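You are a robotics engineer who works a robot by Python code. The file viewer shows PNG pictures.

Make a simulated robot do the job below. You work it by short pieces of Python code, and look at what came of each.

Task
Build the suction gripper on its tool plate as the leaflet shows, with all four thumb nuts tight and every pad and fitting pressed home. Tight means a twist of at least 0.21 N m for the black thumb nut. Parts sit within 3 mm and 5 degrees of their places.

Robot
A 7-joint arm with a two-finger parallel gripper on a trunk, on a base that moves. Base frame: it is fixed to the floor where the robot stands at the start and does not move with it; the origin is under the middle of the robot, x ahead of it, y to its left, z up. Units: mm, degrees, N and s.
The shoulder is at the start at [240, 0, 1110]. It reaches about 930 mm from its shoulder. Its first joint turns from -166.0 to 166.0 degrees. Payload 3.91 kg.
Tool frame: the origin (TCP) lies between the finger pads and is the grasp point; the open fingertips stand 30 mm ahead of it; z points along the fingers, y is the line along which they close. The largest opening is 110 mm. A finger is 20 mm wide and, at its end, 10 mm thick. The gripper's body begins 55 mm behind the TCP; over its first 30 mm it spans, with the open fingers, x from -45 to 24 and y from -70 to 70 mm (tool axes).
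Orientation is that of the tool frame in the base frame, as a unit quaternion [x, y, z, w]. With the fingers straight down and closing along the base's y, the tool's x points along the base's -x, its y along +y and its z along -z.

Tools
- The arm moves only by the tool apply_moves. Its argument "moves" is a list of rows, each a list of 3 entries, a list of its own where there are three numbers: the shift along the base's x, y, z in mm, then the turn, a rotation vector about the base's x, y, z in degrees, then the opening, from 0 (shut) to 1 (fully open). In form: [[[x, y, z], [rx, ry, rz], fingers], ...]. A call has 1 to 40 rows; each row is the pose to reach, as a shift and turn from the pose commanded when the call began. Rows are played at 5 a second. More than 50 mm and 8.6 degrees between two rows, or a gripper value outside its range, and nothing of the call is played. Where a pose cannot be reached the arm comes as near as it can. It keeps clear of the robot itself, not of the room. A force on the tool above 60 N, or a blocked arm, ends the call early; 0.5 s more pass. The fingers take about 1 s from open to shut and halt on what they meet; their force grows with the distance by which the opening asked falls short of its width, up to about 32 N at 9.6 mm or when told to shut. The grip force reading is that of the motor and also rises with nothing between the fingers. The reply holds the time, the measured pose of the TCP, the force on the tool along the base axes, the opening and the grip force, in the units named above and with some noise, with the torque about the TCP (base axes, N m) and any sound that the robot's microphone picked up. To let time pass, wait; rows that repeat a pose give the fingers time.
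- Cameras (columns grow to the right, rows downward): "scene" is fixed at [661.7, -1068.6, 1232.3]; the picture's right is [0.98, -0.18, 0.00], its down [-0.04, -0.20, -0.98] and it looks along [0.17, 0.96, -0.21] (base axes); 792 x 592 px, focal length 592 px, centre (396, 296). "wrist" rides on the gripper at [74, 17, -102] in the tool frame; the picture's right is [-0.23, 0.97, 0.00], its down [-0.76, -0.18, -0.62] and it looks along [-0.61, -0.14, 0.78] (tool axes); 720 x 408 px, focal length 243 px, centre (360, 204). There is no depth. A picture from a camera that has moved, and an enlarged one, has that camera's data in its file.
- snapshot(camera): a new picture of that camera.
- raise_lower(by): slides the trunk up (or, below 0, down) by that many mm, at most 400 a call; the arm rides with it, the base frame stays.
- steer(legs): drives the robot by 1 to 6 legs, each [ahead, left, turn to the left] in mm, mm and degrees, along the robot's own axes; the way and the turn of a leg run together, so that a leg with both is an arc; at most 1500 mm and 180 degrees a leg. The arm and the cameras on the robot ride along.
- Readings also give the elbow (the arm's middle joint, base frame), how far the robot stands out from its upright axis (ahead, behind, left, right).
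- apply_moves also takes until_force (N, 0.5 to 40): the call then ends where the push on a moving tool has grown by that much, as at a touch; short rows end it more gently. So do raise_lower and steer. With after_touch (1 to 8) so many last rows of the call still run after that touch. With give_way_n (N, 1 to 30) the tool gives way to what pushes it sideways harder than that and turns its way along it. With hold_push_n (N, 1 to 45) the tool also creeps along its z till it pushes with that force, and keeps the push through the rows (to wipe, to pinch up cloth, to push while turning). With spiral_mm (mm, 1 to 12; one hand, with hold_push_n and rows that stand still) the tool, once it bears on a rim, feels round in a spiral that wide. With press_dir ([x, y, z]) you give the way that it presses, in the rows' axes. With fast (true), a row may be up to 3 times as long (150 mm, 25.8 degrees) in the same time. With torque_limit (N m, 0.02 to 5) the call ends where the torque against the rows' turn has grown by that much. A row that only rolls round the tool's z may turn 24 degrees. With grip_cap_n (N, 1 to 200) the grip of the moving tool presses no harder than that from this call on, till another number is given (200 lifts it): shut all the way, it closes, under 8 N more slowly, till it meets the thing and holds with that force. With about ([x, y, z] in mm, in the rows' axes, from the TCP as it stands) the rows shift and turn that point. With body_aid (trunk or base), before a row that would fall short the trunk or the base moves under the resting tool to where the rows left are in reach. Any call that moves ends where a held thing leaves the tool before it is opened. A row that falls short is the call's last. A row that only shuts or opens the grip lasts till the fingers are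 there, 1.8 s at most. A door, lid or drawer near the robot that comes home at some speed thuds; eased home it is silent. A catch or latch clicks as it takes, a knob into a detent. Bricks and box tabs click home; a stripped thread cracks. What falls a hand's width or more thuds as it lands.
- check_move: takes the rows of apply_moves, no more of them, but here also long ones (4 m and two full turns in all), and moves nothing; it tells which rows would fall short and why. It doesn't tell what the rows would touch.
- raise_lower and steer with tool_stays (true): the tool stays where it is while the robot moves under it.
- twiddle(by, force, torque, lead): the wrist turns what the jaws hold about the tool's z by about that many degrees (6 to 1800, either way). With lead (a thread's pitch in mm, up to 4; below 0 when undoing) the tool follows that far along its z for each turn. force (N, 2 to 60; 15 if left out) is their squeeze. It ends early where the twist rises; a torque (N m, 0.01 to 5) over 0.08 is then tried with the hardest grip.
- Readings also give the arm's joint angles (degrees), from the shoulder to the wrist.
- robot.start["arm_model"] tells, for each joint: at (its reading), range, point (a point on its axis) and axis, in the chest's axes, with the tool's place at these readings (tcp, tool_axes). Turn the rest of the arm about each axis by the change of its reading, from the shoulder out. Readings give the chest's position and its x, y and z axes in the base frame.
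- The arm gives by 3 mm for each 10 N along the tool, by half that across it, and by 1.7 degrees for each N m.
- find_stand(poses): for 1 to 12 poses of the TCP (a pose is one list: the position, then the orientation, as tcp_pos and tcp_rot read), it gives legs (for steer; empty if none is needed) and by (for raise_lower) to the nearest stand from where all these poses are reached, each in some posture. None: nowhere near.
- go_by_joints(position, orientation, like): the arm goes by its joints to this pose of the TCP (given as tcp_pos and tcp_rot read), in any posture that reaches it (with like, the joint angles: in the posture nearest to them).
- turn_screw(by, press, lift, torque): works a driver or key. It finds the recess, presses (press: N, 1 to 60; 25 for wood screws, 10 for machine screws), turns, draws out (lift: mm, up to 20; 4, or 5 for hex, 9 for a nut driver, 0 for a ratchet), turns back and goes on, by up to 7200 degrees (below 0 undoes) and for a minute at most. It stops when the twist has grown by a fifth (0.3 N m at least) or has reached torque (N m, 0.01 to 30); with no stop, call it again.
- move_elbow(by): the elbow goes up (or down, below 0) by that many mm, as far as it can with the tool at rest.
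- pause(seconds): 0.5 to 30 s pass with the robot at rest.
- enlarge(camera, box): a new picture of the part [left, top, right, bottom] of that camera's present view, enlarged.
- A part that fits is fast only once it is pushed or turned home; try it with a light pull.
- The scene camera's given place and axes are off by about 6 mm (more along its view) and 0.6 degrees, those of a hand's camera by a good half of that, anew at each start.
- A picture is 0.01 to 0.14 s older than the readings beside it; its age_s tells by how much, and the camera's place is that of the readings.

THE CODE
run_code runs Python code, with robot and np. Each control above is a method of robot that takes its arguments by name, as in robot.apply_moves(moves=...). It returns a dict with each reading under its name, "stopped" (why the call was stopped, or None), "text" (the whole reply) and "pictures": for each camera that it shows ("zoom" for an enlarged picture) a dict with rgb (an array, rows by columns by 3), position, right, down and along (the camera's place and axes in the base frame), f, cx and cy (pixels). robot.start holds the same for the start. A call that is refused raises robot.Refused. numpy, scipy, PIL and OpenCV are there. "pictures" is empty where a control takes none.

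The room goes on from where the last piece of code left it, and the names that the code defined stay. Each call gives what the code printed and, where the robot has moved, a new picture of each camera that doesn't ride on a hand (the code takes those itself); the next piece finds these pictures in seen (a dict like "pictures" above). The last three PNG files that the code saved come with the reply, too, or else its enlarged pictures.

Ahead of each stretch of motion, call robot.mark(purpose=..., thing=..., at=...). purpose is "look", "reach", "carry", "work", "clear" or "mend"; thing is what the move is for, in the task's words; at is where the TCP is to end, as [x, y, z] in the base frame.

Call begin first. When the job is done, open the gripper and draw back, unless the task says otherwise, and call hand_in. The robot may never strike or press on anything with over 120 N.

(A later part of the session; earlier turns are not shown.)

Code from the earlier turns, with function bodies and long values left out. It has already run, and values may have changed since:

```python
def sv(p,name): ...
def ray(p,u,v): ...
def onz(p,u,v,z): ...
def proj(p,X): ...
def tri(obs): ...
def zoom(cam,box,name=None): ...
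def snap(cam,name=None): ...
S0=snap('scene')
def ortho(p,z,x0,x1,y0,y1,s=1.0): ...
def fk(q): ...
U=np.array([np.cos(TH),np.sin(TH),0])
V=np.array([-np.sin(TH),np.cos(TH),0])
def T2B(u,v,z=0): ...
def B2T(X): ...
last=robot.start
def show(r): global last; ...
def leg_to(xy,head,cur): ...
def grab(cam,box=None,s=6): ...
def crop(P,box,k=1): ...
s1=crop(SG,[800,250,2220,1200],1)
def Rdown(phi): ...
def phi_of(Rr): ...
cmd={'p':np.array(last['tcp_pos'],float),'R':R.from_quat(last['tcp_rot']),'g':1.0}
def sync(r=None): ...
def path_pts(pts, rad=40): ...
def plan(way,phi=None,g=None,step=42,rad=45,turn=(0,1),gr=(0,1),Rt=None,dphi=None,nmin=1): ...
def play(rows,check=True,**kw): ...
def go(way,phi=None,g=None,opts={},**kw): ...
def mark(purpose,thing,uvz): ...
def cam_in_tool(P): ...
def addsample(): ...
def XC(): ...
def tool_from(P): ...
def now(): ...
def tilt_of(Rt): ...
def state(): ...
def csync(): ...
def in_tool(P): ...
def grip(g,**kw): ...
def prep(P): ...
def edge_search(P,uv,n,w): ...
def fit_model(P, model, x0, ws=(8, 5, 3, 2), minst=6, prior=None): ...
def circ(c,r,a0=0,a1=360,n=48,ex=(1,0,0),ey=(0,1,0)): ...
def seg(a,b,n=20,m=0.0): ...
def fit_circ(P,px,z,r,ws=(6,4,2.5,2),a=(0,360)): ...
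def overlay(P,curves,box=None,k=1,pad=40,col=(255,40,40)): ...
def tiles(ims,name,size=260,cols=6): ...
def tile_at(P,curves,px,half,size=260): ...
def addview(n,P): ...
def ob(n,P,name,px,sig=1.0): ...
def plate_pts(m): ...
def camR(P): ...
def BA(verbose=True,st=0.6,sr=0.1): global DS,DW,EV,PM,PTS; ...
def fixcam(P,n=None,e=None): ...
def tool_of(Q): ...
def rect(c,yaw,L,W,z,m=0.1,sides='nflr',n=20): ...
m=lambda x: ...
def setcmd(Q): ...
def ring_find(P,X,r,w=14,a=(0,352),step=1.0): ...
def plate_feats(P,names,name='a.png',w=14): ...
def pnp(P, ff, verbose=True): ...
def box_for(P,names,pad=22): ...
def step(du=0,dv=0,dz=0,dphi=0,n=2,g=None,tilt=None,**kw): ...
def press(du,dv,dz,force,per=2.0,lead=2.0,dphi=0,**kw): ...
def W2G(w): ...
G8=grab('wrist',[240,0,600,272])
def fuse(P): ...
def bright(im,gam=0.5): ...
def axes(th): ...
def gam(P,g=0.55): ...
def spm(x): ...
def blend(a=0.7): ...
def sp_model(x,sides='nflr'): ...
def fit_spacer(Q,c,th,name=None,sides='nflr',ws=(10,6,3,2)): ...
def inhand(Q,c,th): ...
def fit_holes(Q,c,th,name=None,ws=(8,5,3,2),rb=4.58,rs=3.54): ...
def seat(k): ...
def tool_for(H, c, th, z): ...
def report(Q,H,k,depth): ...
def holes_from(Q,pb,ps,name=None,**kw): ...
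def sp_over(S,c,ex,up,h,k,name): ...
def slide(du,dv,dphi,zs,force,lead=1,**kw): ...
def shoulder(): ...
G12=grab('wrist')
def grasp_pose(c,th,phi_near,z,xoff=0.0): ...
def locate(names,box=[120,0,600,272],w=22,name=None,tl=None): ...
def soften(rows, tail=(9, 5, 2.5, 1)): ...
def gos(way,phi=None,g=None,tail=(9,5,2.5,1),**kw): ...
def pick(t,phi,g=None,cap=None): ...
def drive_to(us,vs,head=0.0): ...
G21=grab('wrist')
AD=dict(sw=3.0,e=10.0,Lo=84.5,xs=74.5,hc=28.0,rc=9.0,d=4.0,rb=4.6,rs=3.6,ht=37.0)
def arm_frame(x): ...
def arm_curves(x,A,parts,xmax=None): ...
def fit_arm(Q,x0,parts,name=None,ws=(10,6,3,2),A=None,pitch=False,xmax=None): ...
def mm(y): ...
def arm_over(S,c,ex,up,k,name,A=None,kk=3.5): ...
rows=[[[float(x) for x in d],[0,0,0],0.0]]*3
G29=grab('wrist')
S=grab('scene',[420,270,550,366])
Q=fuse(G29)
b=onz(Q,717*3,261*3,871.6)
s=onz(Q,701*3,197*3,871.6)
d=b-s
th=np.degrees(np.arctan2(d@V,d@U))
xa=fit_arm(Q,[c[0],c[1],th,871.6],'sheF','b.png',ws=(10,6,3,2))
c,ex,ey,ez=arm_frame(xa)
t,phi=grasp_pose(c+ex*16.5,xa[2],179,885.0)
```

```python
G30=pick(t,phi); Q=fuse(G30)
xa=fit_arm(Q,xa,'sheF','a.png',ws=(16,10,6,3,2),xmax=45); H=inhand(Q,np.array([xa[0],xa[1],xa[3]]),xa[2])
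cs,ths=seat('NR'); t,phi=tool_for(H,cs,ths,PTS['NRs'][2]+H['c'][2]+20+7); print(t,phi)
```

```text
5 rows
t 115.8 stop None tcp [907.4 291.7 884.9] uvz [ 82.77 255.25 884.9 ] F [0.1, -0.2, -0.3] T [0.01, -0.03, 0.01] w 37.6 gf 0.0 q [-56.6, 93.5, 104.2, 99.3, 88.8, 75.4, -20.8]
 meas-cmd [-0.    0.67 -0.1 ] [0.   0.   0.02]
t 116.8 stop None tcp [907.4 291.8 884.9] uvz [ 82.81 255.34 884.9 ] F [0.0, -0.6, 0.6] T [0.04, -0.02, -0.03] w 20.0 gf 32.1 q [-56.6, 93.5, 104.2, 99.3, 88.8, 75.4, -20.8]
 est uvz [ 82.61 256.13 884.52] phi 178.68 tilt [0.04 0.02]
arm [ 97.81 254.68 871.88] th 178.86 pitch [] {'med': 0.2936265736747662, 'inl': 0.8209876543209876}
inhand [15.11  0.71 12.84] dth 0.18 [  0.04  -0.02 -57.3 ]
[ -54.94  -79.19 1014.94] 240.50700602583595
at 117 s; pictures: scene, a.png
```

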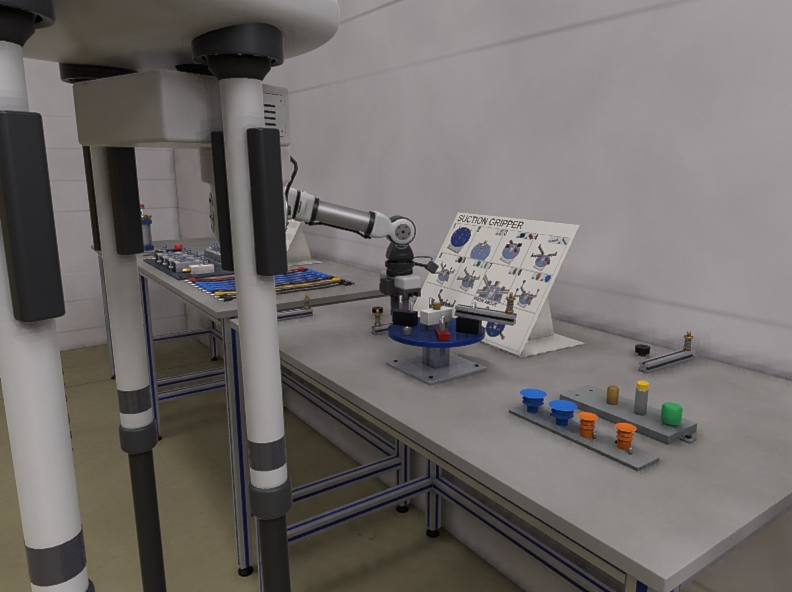

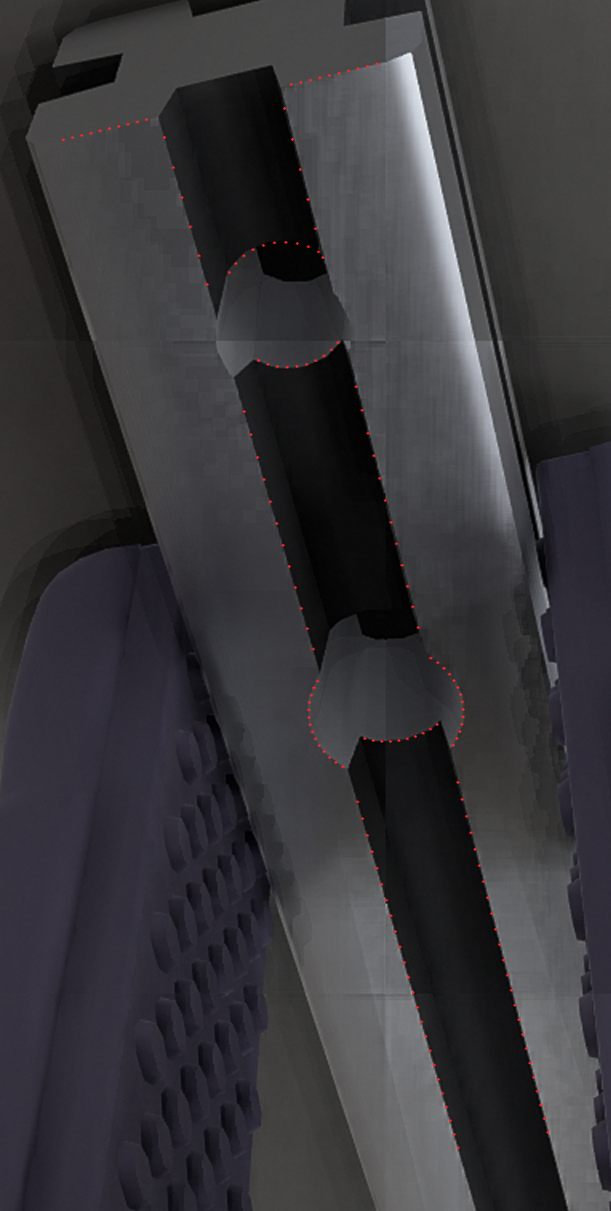

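```python
blend(0.5); mark('carry','short arm',(t[0],t[1],978))
r=gos([(82.7,255,1010),(35,120,1056),(t[0],t[1],1056),t],phi=phi,rad=60,turn=(0.2,0.88),tail=(9,5,2.5,1,0.3)); print(r['elbow'])
pc=cmd['p'].copy()
G31,Q=locate(['sG','sY','FRs','NLs','NLp'],name='a.png')
e,dth,c,ex,up=report(Q,H,'NR',20); print('meas-cmd',B2T(cmd['p'])-B2T(pc))
S=grab('scene',[385,250,515,346]); arm_over(S,c,ex,up,'NR','b.png',kk=4)
```

```text
19 rows
t 120.8 stop None tcp [ 918.7  -70.4 1015. ] uvz [ -55.94  -79.42 1015.  ] F [-0.8, -0.6, -0.1] T [-0.02, -0.01, 0.0] w 20.0 gf 31.8 q [-33.9, 108.1, 87.7, 136.8, 75.7, 78.4, -142.2]
 meas-cmd [-0.81 -0.62  0.06] [0.09 0.24 0.09]
[697.2, 210.3, 1283.8]
sG [16.62  6.52] 3.95 0.06 1.0
sY out
FRs [12.93 12.32] 2.96 0.16 1.0
NLs out
NLp out
pnp e [-1.36 -0.33 -0.92  0.01 -0.01 -0.04] res {'sG': [-0.1, 0.1], 'FRs': [0.0, -0.1]}
tool [ -56.22  -79.23 1014.36] phi -119.47 tilt [-0.06  0.02] | need du,dv [1.32 0.04] dth -0.02 gap to stud top 6.4 part tilt [0.06 0.03]
meas-cmd [-1.28 -0.04 -0.59]
at 121 s; pictures: scene, a.png, b.png
```

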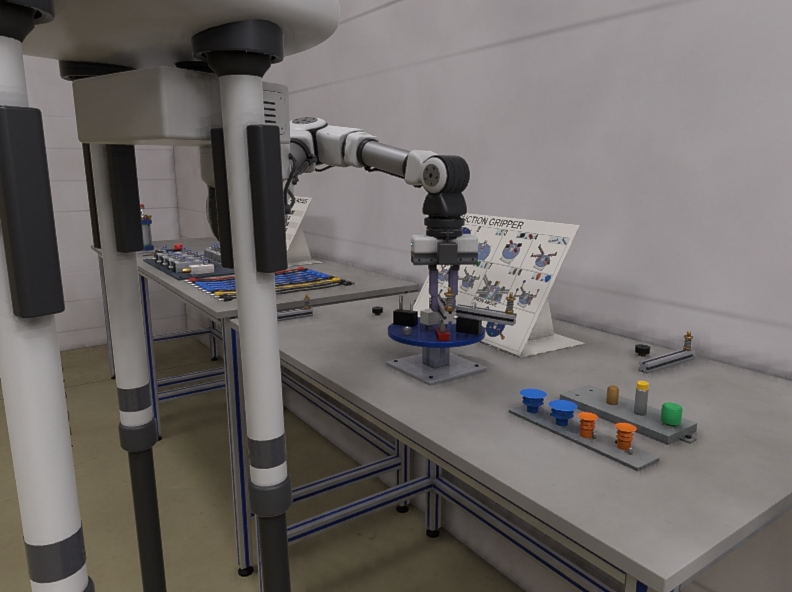

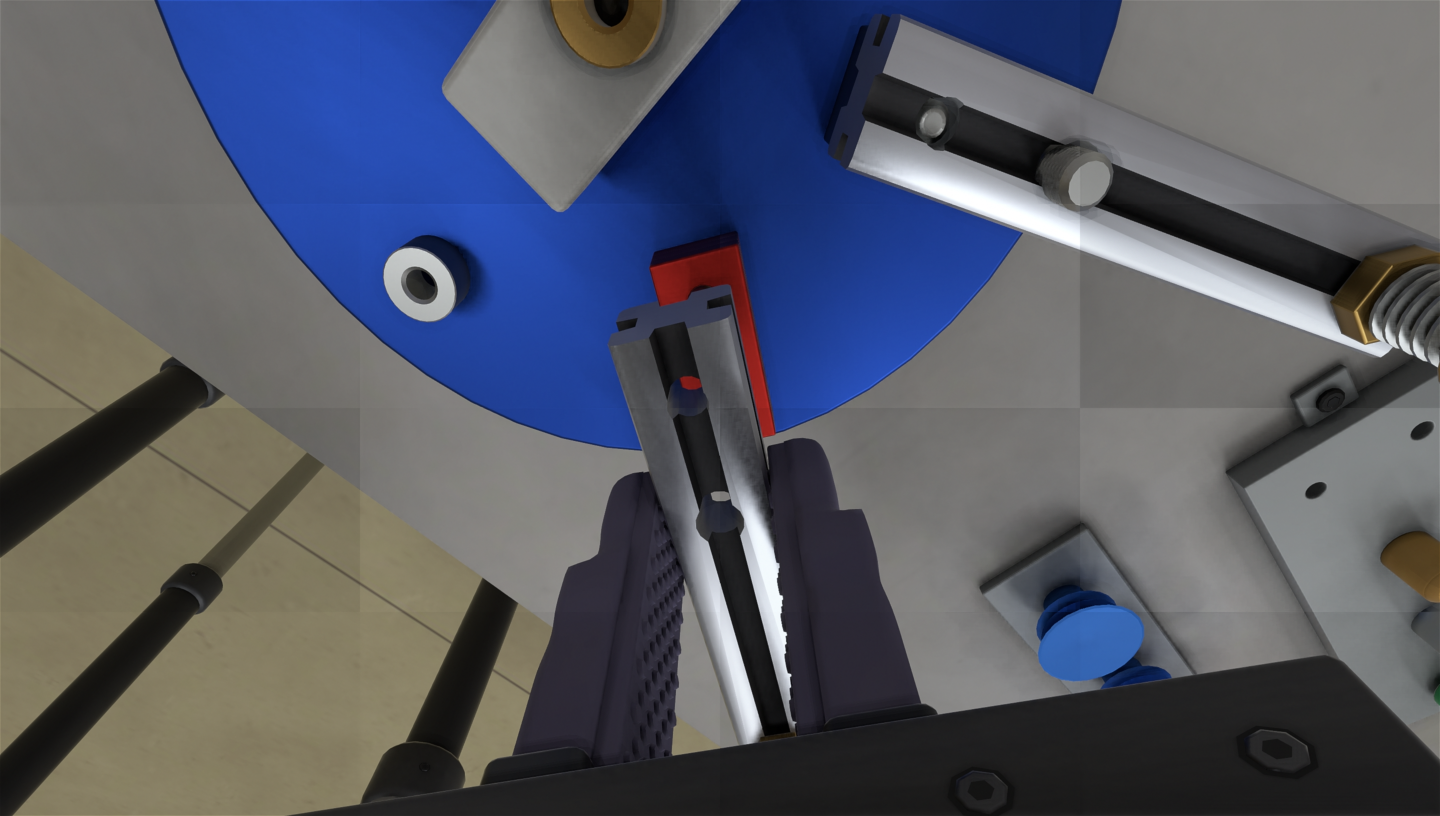

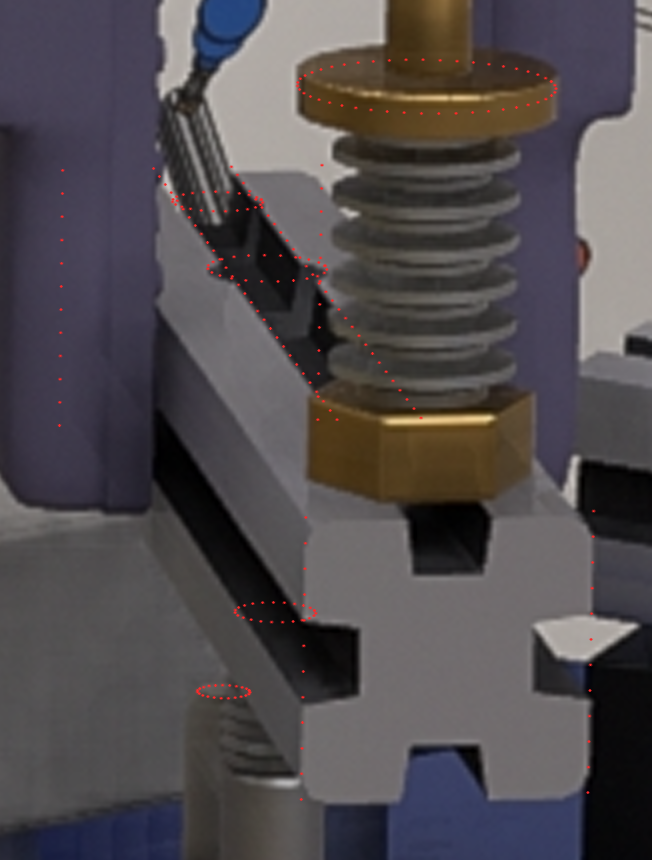

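```python
def spiral(push=8,w=1.5,du=0,dv=0):
    d=U*du+V*dv; rows=[[[float(x) for x in d],[0,0,0],cmd['g']]]*3
    r=robot.apply_moves(moves=rows,hold_push_n=push,spiral_mm=w); show(r); print(r.get('the tool went since the first touch'),r.get('mean force'),r.get('heard')); sync(); return r
zs4=[1.5,3,4.5,6,8,10,13,16,18,20,23,27,31,34,36,38,40,42,44]
r=slide(1.0,0.0,0,zs4,8,lead=1); state()
S=grab('scene',[385,270,515,366]); sv(crop(S,[100,50,700,450],2.0),'b.png')
```

```text
t 125.0 stop stopped in row 18: the force on the tool changed by as much as was asked; the commanded pose now lies on the row's line, as far along as the tool got tcp [920.9 -70.4 979.1] uvz [-53.93 -80.32 979.1 ] F [-1.1, -0.2, 0.0] T [0.03, 0.03, 0.03] w 20.0 gf 32.1 q [-32.3, 106.3, 93.7, 137.1, 81.3, 75.6, -143.6]

 est uvz [-54.78 -80.75 978.97] phi -119.48 tilt [-0.02 -0.05]
at 125 s; pictures: scene, b.png
```

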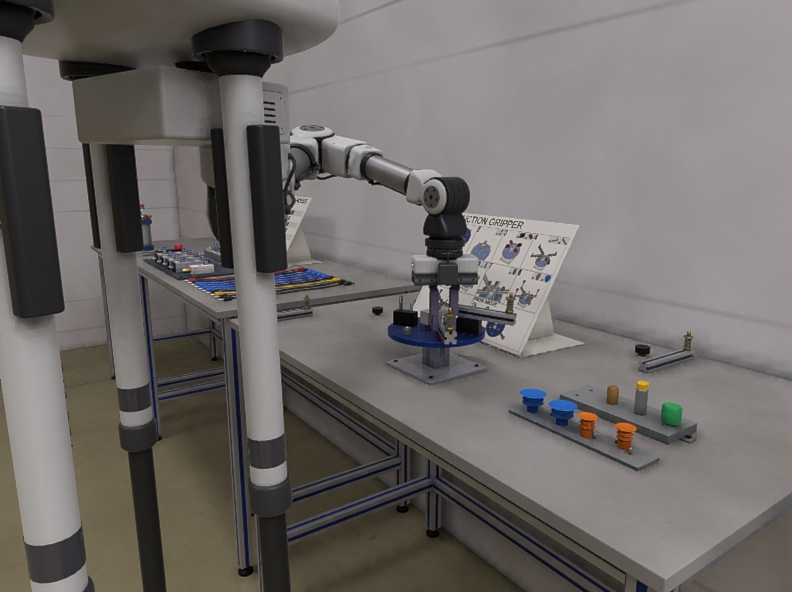

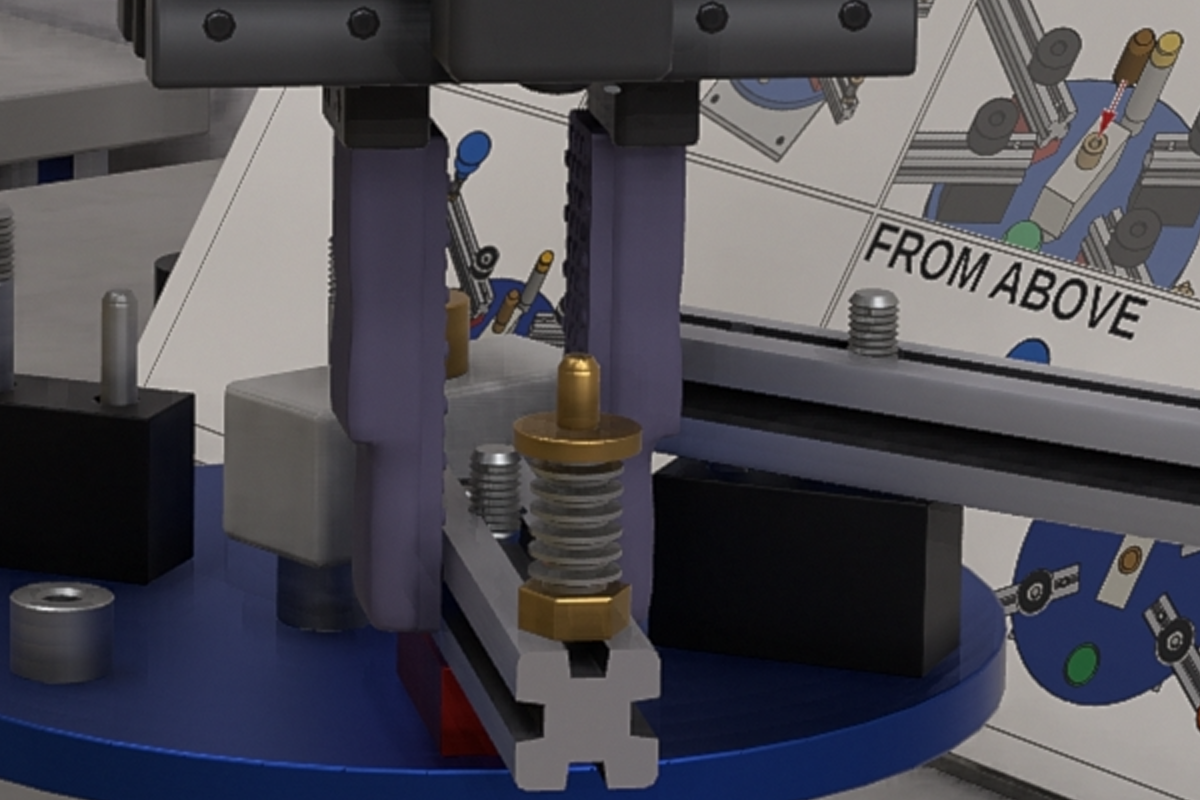

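```python
Q=fuse(G21); b=onz(Q,415*3,274*3,871.7); s=onz(Q,448*3,331*3,871.7); st_=onz(fuse(G12),775*3,452*3,910); d=st_-b; th=np.degrees(np.arctan2(d@V,d@U)); print(B2T(b),B2T(s),B2T(st_),th,np.linalg.norm(d[:2]))
t,phi=grasp_pose(b+5*axes(th)[0],th,178,885); print(t,phi)
mark('clear','short arm',(-54.5,-80,1040))
r=grip(W2G(38)); blend(0.5)
mark('reach','long arm',t)
r=gos([(-54.5,-80,1050),(-60,130,1045),(t[0],t[1],990),(t[0],t[1],945)],phi=phi,rad=55,turn=(0.15,0.9),tail=(6,2)); addsample(); state()
G32=grab('wrist',[240,0,480,272]); sv(crop(G32,[0,0,1440,1632],0.7),'a.png')
```

```text
[-148.5   504.66  871.7 ] [-172.05  503.95  871.7 ] [-39.59 504.87 910.  ] 0.11214937188507593 108.90966843441785
[-142.5   504.97  885.  ] 180.11214937188507
t 125.7 stop None tcp [920.  -71.  981.3] uvz [-55.  -80.5 981.3] F [0.9, 0.3, -0.4] T [-0.02, -0.01, -0.01] w 37.9 gf 0.0 q [-32.4, 106.4, 93.5, 137.1, 81.0, 75.7, -143.5]
20 rows
t 130.0 stop None tcp [599.5 427.  945.3] uvz [-142.17  505.27  945.3 ] F [-0.7, 0.1, 0.0] T [0.03, 0.02, 0.0] w 37.9 gf 0.1 q [-92.1, 88.2, 90.4, 93.6, 91.9, 89.5, 18.5]
 meas-cmd [0.18 0.41 0.3 ] [ 0.14 -0.09 -0.06]
 est uvz [-142.75  506.42  946.7 ] phi -179.99 tilt [0.22 0.07]
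at 130 s; pictures: scene, a.png
```

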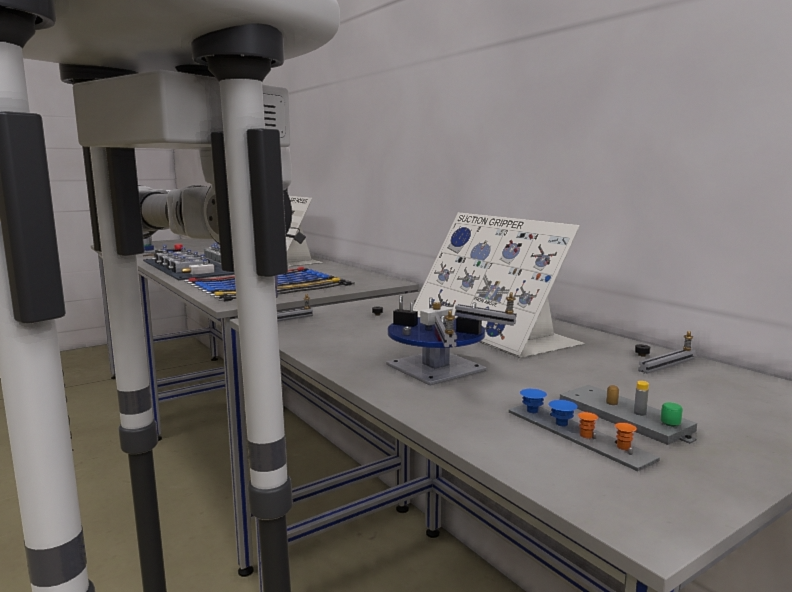

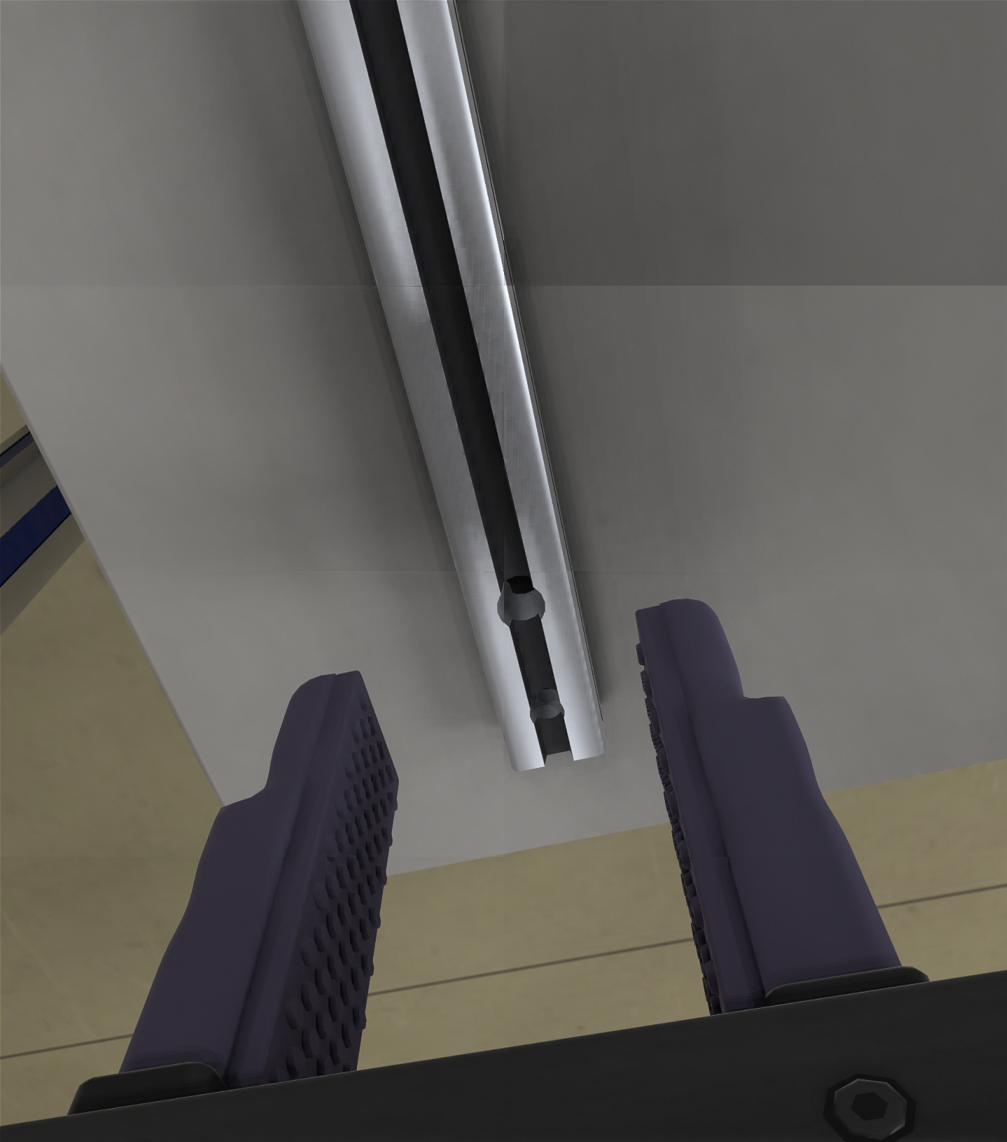

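```python
AL=dict(AD,xs=121.5,Lo=133.5)
Q=fuse(G32); b=onz(Q,521/.7,606/.7,871.7); s=onz(Q,547/.7,712/.7,871.7); c=(b+s)/2
xa=fit_arm(Q,[c[0],c[1],0.1,871.7],'shef',None,ws=(10,6,3,2),A=AL,xmax=85)
c,ex,ey,ez=arm_frame(xa); t,phi=grasp_pose(c+ex*19.5,xa[2],180,884.5); print(t,phi)
G33=pick(t,phi); G33=grab('wrist',[240,0,480,272]); Q=fuse(G33)
xa=fit_arm(Q,xa,'shef','a.png',ws=(16,10,6,3,2),A=AL,xmax=85); H=inhand(Q,np.array([xa[0],xa[1],xa[3]]),xa[2])
cs,ths=seat('FL'); t,phi=tool_for(H,cs,ths,PTS['FLs'][2]+H['c'][2]+20+7); print(t,phi)
```

```text
arm [-161.    504.56  871.97] th 0.41 pitch [] {'med': 0.186953070274822, 'inl': 0.9691358024691358}
[-140.5   505.01  884.5 ] 180.41157514783467
6 rows
t 132.1 stop None tcp [601.1 426.9 884.9] uvz [-140.75  504.52  884.9 ] F [0.3, 0.3, -0.4] T [-0.02, 0.01, 0.0] w 37.9 gf 0.1 q [-91.6, 84.0, 95.2, 92.5, 96.2, 84.8, 18.1]
 meas-cmd [-0.03 -0.55  0.4 ] [ 0.25 -0.06  0.11]
t 133.1 stop None tcp [601.1 426.8 884.9] uvz [-140.79  504.43  884.9 ] F [-0.2, -0.1, -0.4] T [0.02, -0.06, 0.04] w 19.6 gf 32.4 q [-91.6, 84.0, 95.2, 92.5, 96.2, 84.8, 18.1]
 est uvz [-140.7   504.28  883.39] phi -179.49 tilt [ 0.29 -0.06]
arm [-161.12  503.27  871.14] th 0.88 pitch [] {'med': 0.27224580519091446, 'inl': 0.9074074074074074}
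inhand [-20.45   0.89  12.9 ] dth 180.38 [  0.29   0.07 -57.3 ]
[  24.68   62.55 1015.01] 240.31128920019046
at 133 s; pictures: scene, a.png
```

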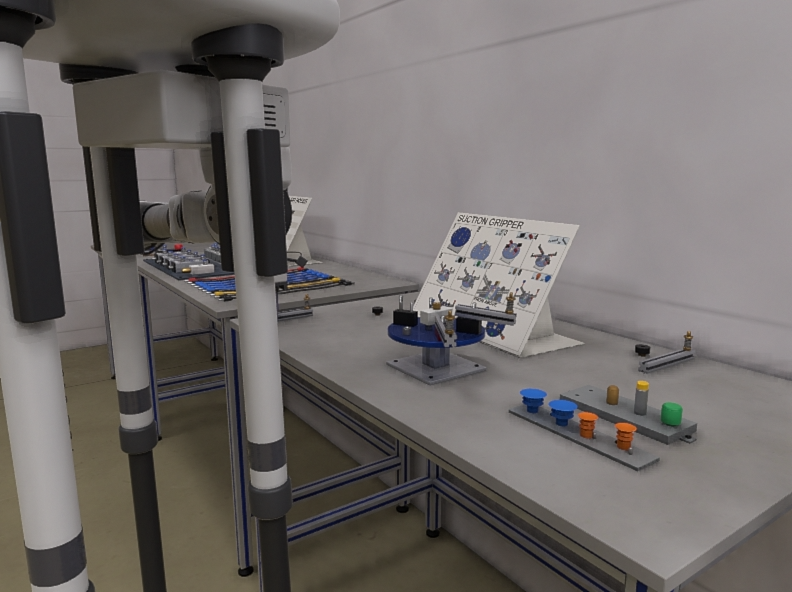

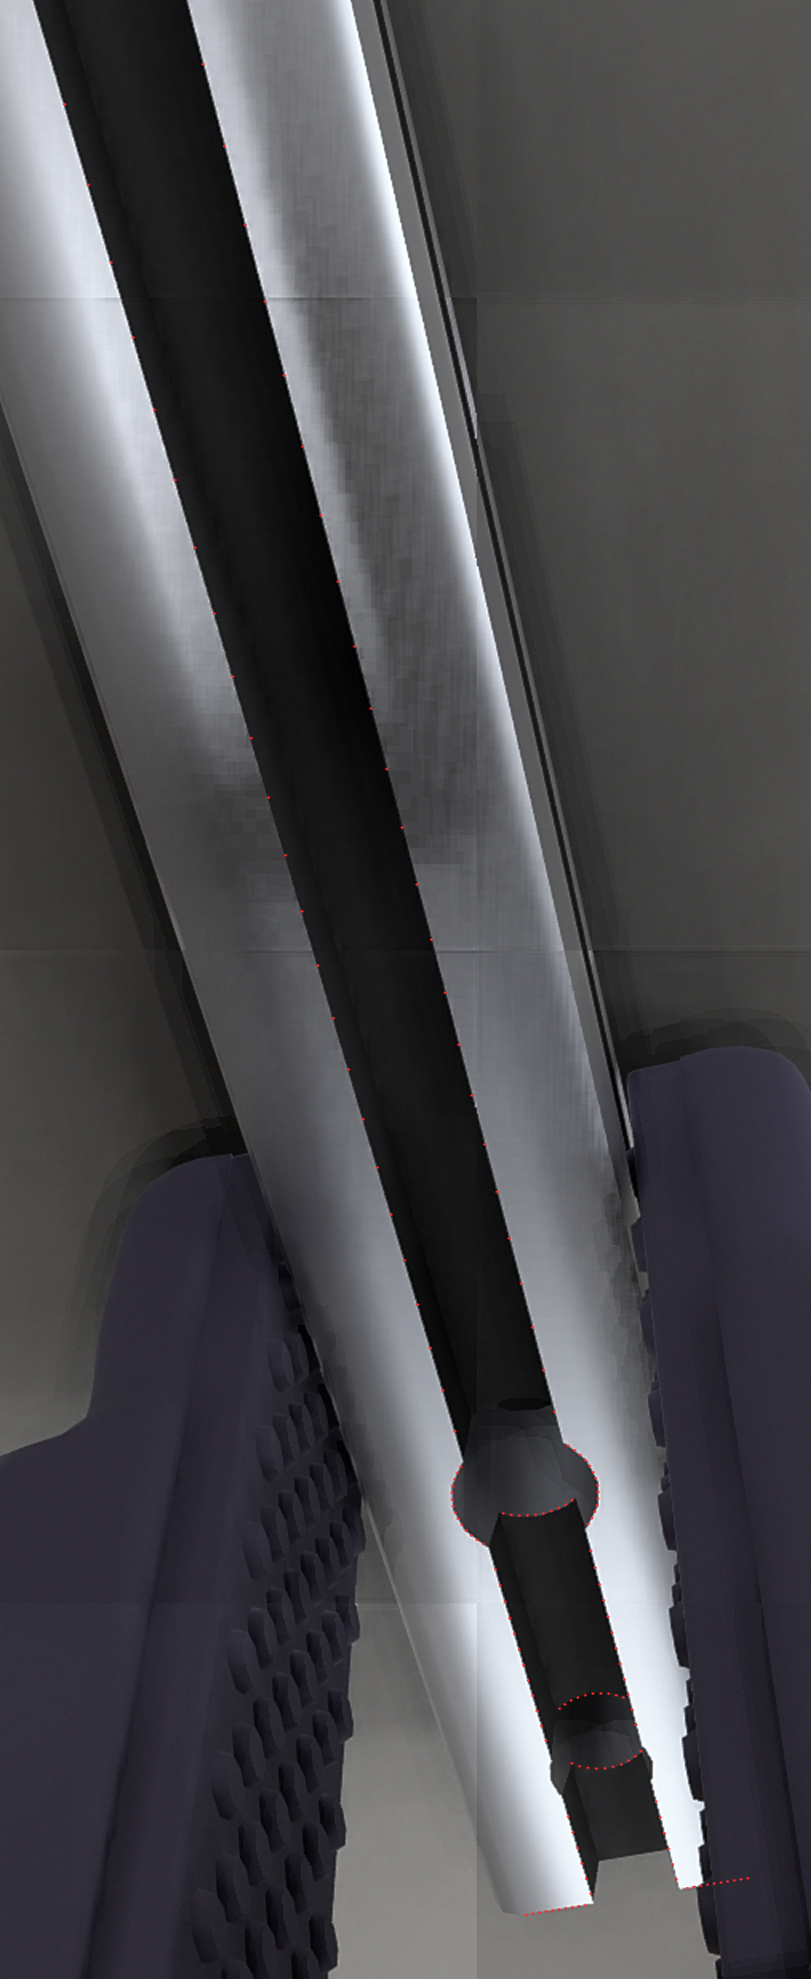

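```python
blend(0.5); mark('carry','long arm',(t[0],t[1],978))
r=gos([(-140.7,504.4,985),(-30,240,1052),(t[0],t[1],1056),t],phi=phi,rad=60,turn=(0.15,0.85),tail=(9,5,2.5,1,0.3)); print(r['elbow'])
pc=cmd['p'].copy()
G34,Q=locate(['sY','NLs','NLp','sG'],name='a.png')
e,dth,c,ex,up=report(Q,H,'FL',20); print('meas-cmd',B2T(cmd['p'])-B2T(pc))
th=np.degrees(np.arctan2(ex@V,ex@U)); xa2=fit_arm(Q,[c[0],c[1],th,c[2]],'shef',None,ws=(8,5,3,2),A=AL,xmax=85,pitch=True); print(B2T(c),th)
S=grab('scene',[375,250,505,346]); arm_over(S,c,ex,up,'FL','b.png',A=AL,kk=4)
```

```text
21 rows
t 137.6 stop None tcp [ 933.2   91.6 1014.9] uvz [  23.94   62.26 1014.9 ] F [-0.8, -1.2, -1.5] T [-0.04, -0.01, 0.02] w 19.6 gf 32.1 q [-50.4, 103.3, 87.9, 123.7, 77.5, 84.2, -113.1]
 meas-cmd [-0.55 -0.56 -0.11] [-0.25 -0.07 -0.04]
[597.7, 232.8, 1246.1]
sY [19.14  2.6 ] 3.96 0.05 1.0
NLs [18.68  4.09] 2.99 0.09 0.62
NLp [ 4.75 -1.96] 1.75 0.42 0.16
sG [24.01  1.84] 4.0 0.87 0.36
pnp e [-2.35 -0.4   0.47  0.01 -0.04  0.01] res {'sY': [-0.1, 0.1], 'NLs': [-0.0, -0.1]}
tool [  23.54   63.46 1015.54] phi -119.69 tilt [-0.   -0.31] | need du,dv [ 1.22 -0.66] dth 0.00 gap to stud top 7.6 part tilt [0.21 0.53]
meas-cmd [-1.14  0.92  0.53]
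arm [  14.53   45.59 1003.35] th 60.61 pitch [-0.06] {'med': 0.10083765520163321, 'inl': 0.9197530864197531}
[  14.18   45.19 1002.73] 60.68425299610059
at 138 s; pictures: scene, a.png, b.png
```

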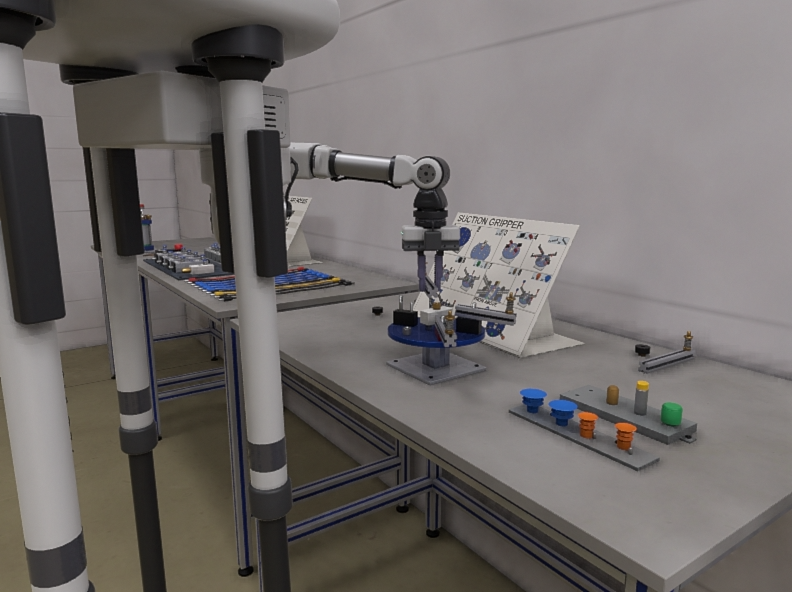

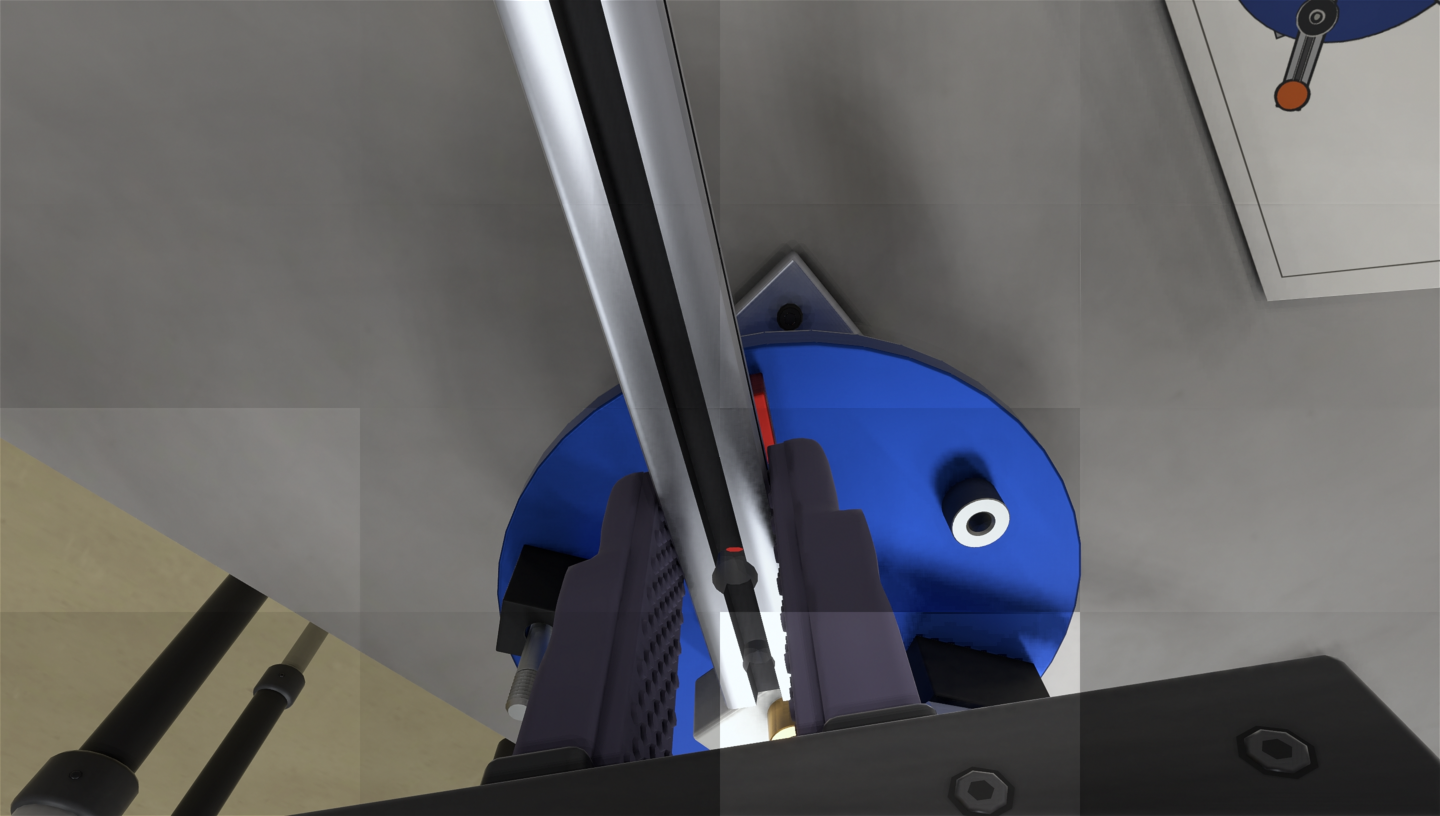

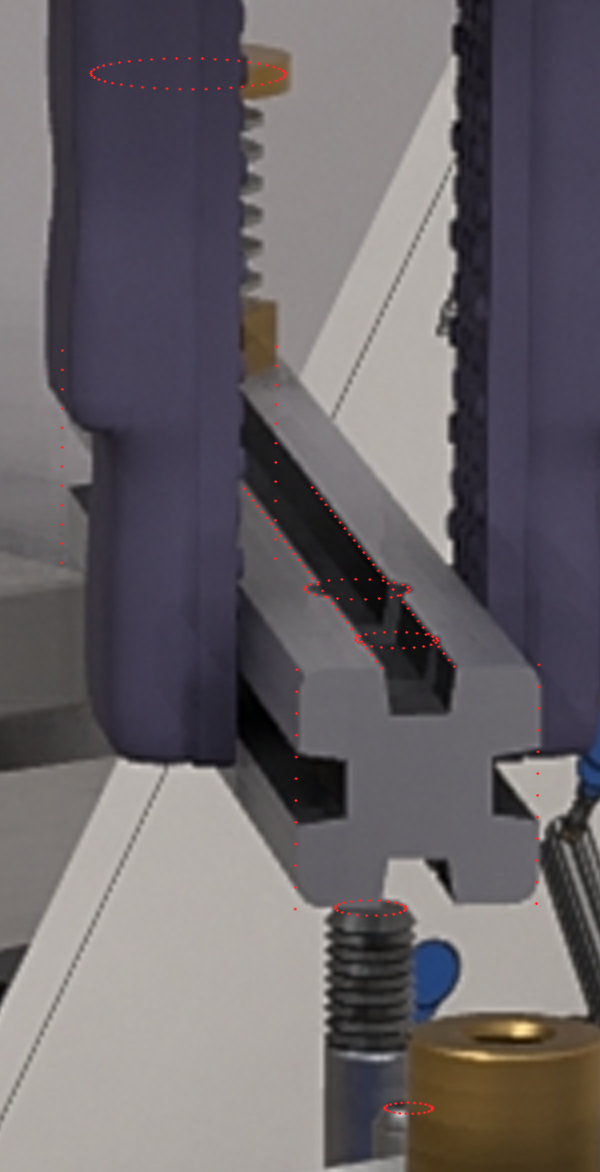

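```python
r=slide(0.85,-0.75,0,zs4+[46],8,lead=1); state()
S=grab('scene',[375,270,505,366]); sv(crop(S,[50,50,650,450],2.0),'b.png')
```

```text
t 141.8 stop stopped in row 18: the force on the tool changed by as much as was asked; the commanded pose now lies on the row's line, as far along as the tool got tcp [934.9  92.7 977.6] uvz [ 25.95  62.57 977.6 ] F [-0.4, -0.1, 1.1] T [-0.05, 0.02, -0.03] w 19.6 gf 32.0 q [-49.5, 101.1, 92.8, 124.1, 82.1, 81.3, -114.0]

 est uvz [ 25.57  61.93 978.69] phi -119.79 tilt [ 0.06 -0.3 ]
at 142 s; pictures: scene, b.png
```

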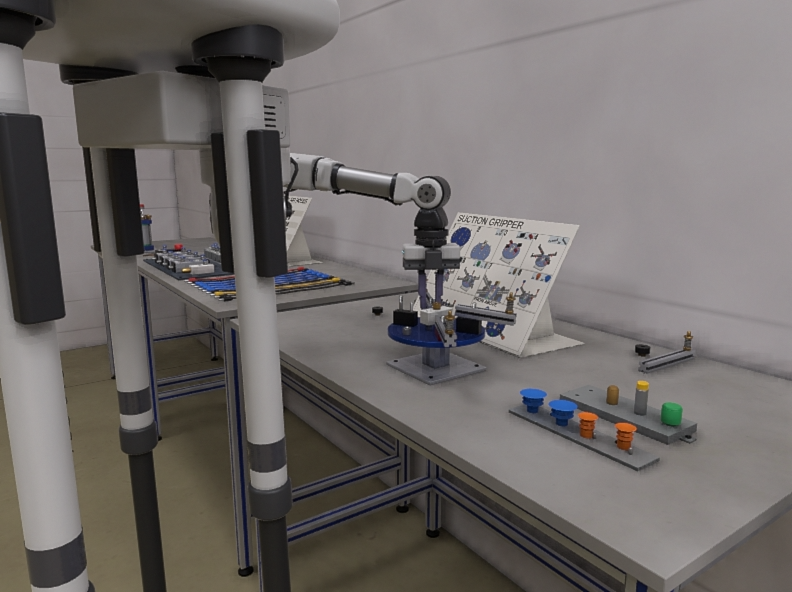

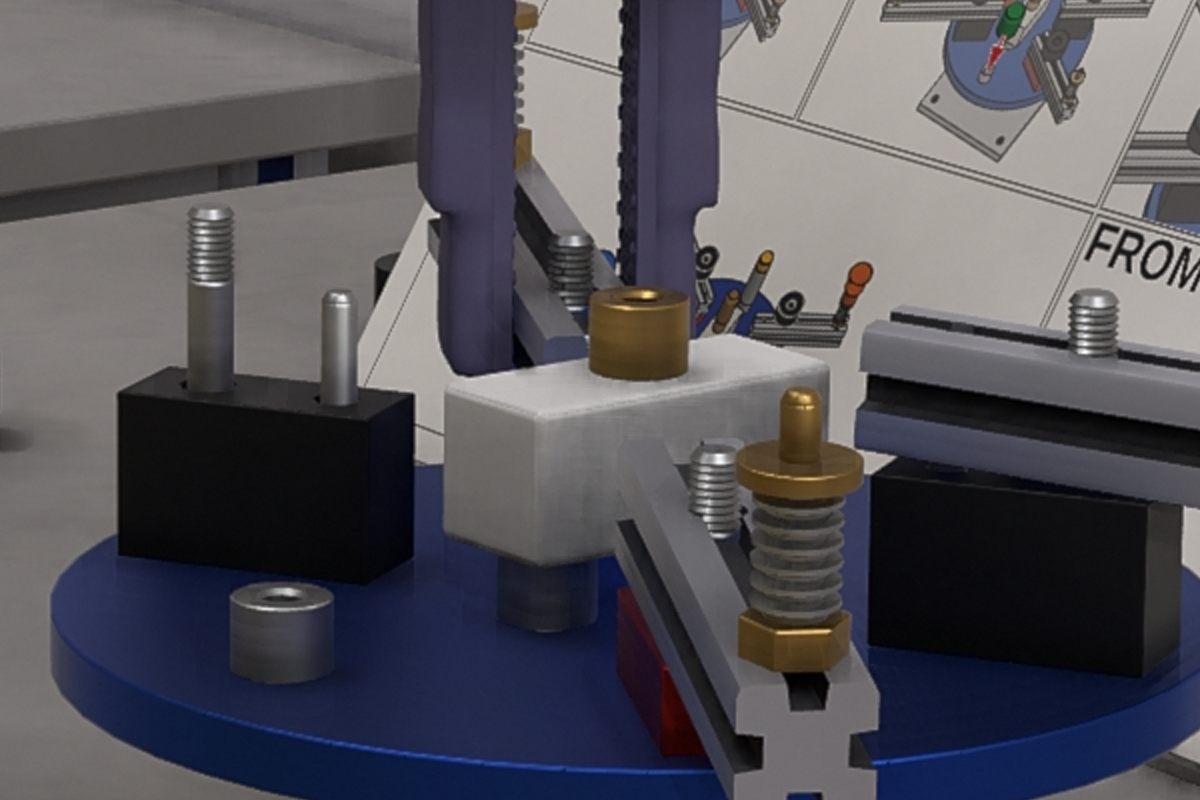

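```python
s1f=fixcam(s1)
print('wall',B2T(onz(s1f,1419,260,852)),B2T(onz(s1f,560,15,852)),B2T(onz(s1f,1000,140,852)))
print('leaflet foot',B2T(onz(s1f,165,217,852)),B2T(onz(s1f,548,133,853)),B2T(onz(s1f,365,75,853)))
S0f=fixcam(dict(S0,cam='scene'))
for px in [(579.3,224.3)]:
    o,d=ray(S0f,*px); vv=B2T(onz(s1f,165,217,852))[1]; k=(vv-B2T(o)[1])/(d@V); print('leaflet top',B2T(o+k*d))
print('leaflet left foot',B2T(onz(fuse(G29),298*3,5*3,852)))
Q=fuse(G8); q8=crop(Q,[0,0,2160,1632],0.6); b=onz(q8,975,562,871.7); s=onz(q8,989,472,871.7); c=(b+s)/2
xr=fit_arm(Q,[c[0],c[1],-1.3,871.7],'shF','a.png',ws=(12,8,5,3,2),A=AL,xmax=85)
print('nutR',B2T(onz(q8,1196,695,870.3)))
```

```text
wall [ 471.56 -327.79  852.  ] [495.34  34.23 852.  ] [ 482.36 -171.73  852.  ]
leaflet foot [165.32 -62.11 852.  ] [350.88 -74.33 853.  ] [355.82  16.43 853.  ]
leaflet top [ 322.34  -62.11 1116.69]
leaflet left foot [187.76 360.07 852.  ]
arm [ 316.57 -256.57  873.5 ] th -0.73 pitch [] {'med': 0.0982993589682914, 'inl': 0.8873239436619719}
nutR [ 387.42 -191.42  870.3 ]
at 142 s; pictures: a.png
```

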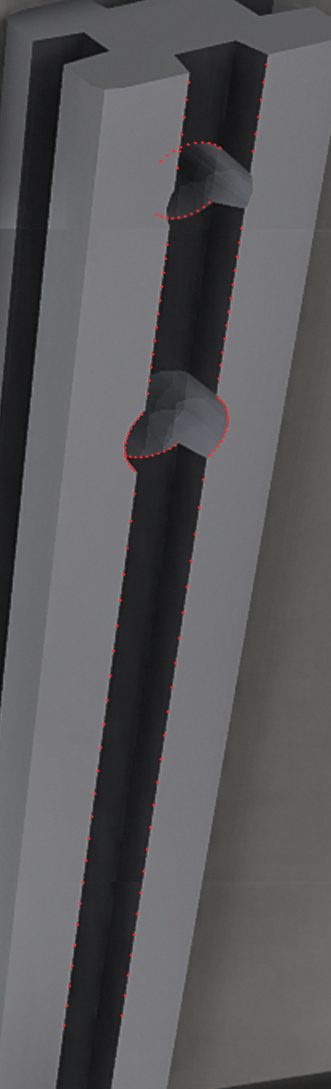

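```python
c,ex,ey,ez=arm_frame(xr); t,phi=grasp_pose(c+ex*18.5,xr[2],179,884.5); print(t,phi)
mark('clear','long arm',(25.5,62.3,1065))
r=grip(W2G(38)); blend(0.5)
r=go([(25.5,62.3,1065)],step=40)
mark('reach','long arm',t)
drive_to(-300,-178,10)
r=gos([(t[0]-60,t[1],1020),(t[0],t[1],985),(t[0],t[1],945)],phi=phi,rad=55,turn=(0,0.85),tail=(6,2)); addsample(); state(); print(last['elbow'])
G35=grab('wrist'); sv(crop(G35,[0,0,4320,1632],1/3),'a.png')
```

```text
[ 336.07 -256.51  884.5 ] 179.27197202647724
t 142.5 stop None tcp [934.9  92.7 977.5] uvz [ 25.95  62.57 977.5 ] F [-0.9, 0.1, -0.6] T [-0.01, 0.0, -0.01] w 37.4 gf 0.0 q [-49.5, 101.1, 92.8, 124.1, 82.1, 81.3, -114.0]
t 143.7 stop None tcp [ 935.6   91.7 1066.4] uvz [  26.17   61.37 1066.4 ] F [-0.4, -0.9, 0.0] T [0.02, -0.02, 0.02] w 37.4 gf 0.0 q [-51.0, 107.1, 82.1, 121.5, 71.2, 87.4, -111.5]
 meas-cmd [ 0.99 -0.57  1.4 ] [ 0.   -0.11  0.02]
t 145.7 stop None tcp [1104.8 -110.7 1066.8] uvz [  97.09 -192.73 1066.8 ] F [-0.7, -0.2, 0.0] T [-0.02, -0.03, -0.04] w 37.4 gf 0.0 q [-51.0, 107.1, 82.1, 121.5, 71.2, 87.4, -111.5]
leg [  19.3 -157.1  -10.1] shoulder [-301.82 -175.63 1164.59] [537.8, -392.2, 34.1]
11 rows
t 148.3 stop None tcp [1348.1  -71.4  943.8] uvz [ 335.01 -257.03  943.8 ] F [0.4, 0.0, 0.0] T [0.03, 0.0, 0.01] w 37.4 gf 0.0 q [-15.6, 92.6, 96.6, 66.2, 85.1, 85.0, -39.8]
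 meas-cmd [-0.75 -0.91 -1.2 ] [ 0.14 -0.09  0.08]
 est uvz [ 336.47 -258.61  945.44] phi 179.38 tilt [0.14 0.04]
[993.1, -8.9, 1175.7]
at 148 s; pictures: scene, a.png
```

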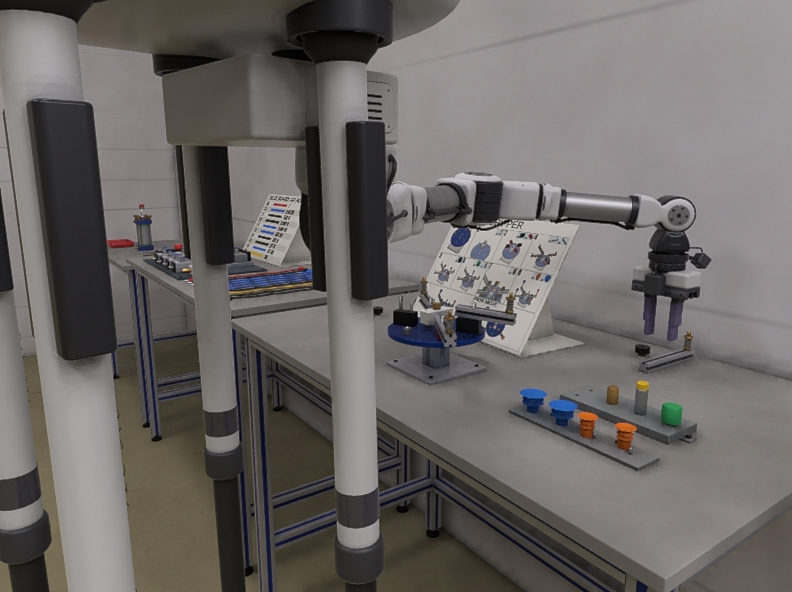

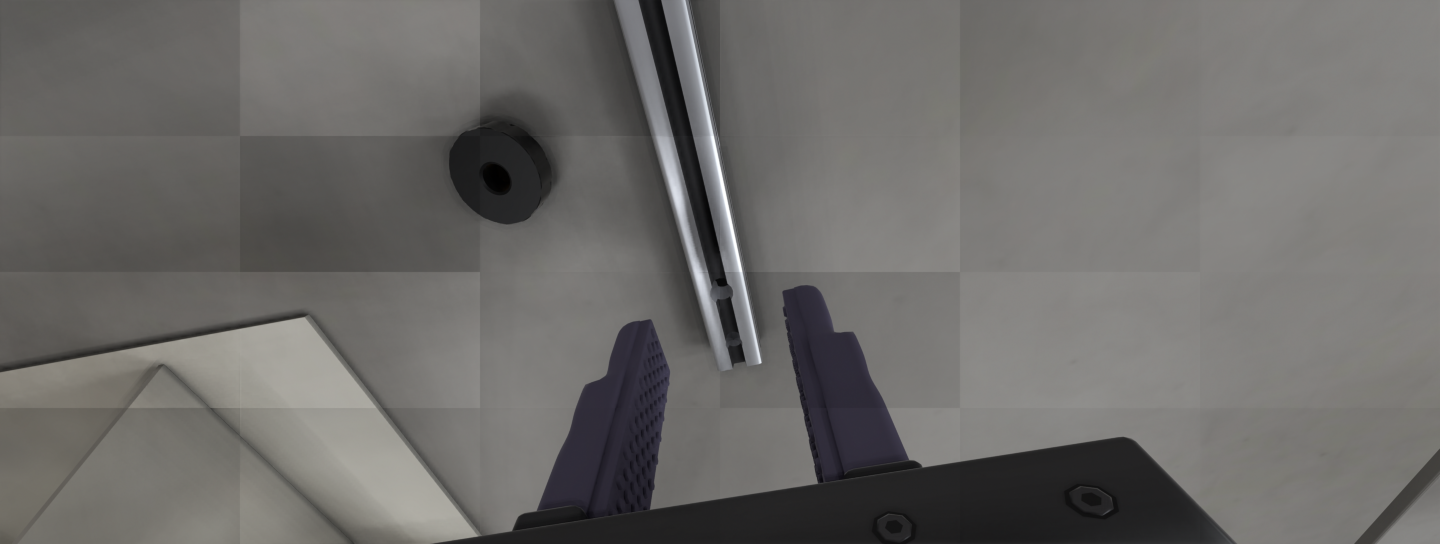

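```python
Q=fuse(G35); b=onz(Q,722*3,292*3,871.7); s=onz(Q,734*3,342*3,871.7); c=(b+s)/2
xa=fit_arm(Q,[c[0],c[1],-0.7,871.7],'shef',None,ws=(12,8,5,3,2),A=AL,xmax=85)
c,ex,ey,ez=arm_frame(xa); t,phi=grasp_pose(c+ex*19.5,xa[2],180,884.8); print(t,phi)
G36=pick(t,phi); G36=grab('wrist',[240,0,480,272]); Q=fuse(G36)
xa=fit_arm(Q,xa,'shef','a.png',ws=(16,10,6,3,2),A=AL,xmax=85); H=inhand(Q,np.array([xa[0],xa[1],xa[3]]),xa[2])
cs,ths=seat('NL'); t,phi=tool_for(H,cs,ths,PTS['NLs'][2]+H['c'][2]+20+7); phi%=360; print(t,phi)
```

```text
arm [ 316.95 -256.3   872.56] th -0.71 pitch [] {'med': 0.22283444842534506, 'inl': 0.9506172839506173}
[ 337.45 -256.25  884.8 ] 179.28969744650857
6 rows
t 150.4 stop None tcp [1350.9  -70.4  884.3] uvz [ 337.97 -257.27  884.3 ] F [-0.3, -0.1, 0.4] T [-0.01, 0.03, 0.02] w 37.4 gf 0.1 q [-14.6, 88.0, 99.5, 63.8, 87.8, 80.6, -38.7]
 meas-cmd [ 0.89 -0.72 -0.5 ] [ 0.16 -0.2   0.06]
t 151.4 stop None tcp [1350.9  -70.5  884.2] uvz [ 337.93 -257.36  884.2 ] F [0.0, 0.5, -0.3] T [0.02, -0.05, -0.01] w 19.7 gf 31.8 q [-14.6, 88.0, 99.5, 63.8, 87.8, 80.5, -38.7]
 est uvz [ 339.84 -256.16  883.92] phi 179.29 tilt [0.19 0.11]
arm [ 317.37 -257.29  872.28] th -0.86 pitch [] {'med': 0.23972043788967584, 'inl': 0.808641975308642}
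inhand [-21.55   0.81  11.71] dth -180.16 [  0.19  -0.11 -57.3 ]
[ -59.95   61.66 1027.79] 300.8460097433775
at 151 s; pictures: scene, a.png
```

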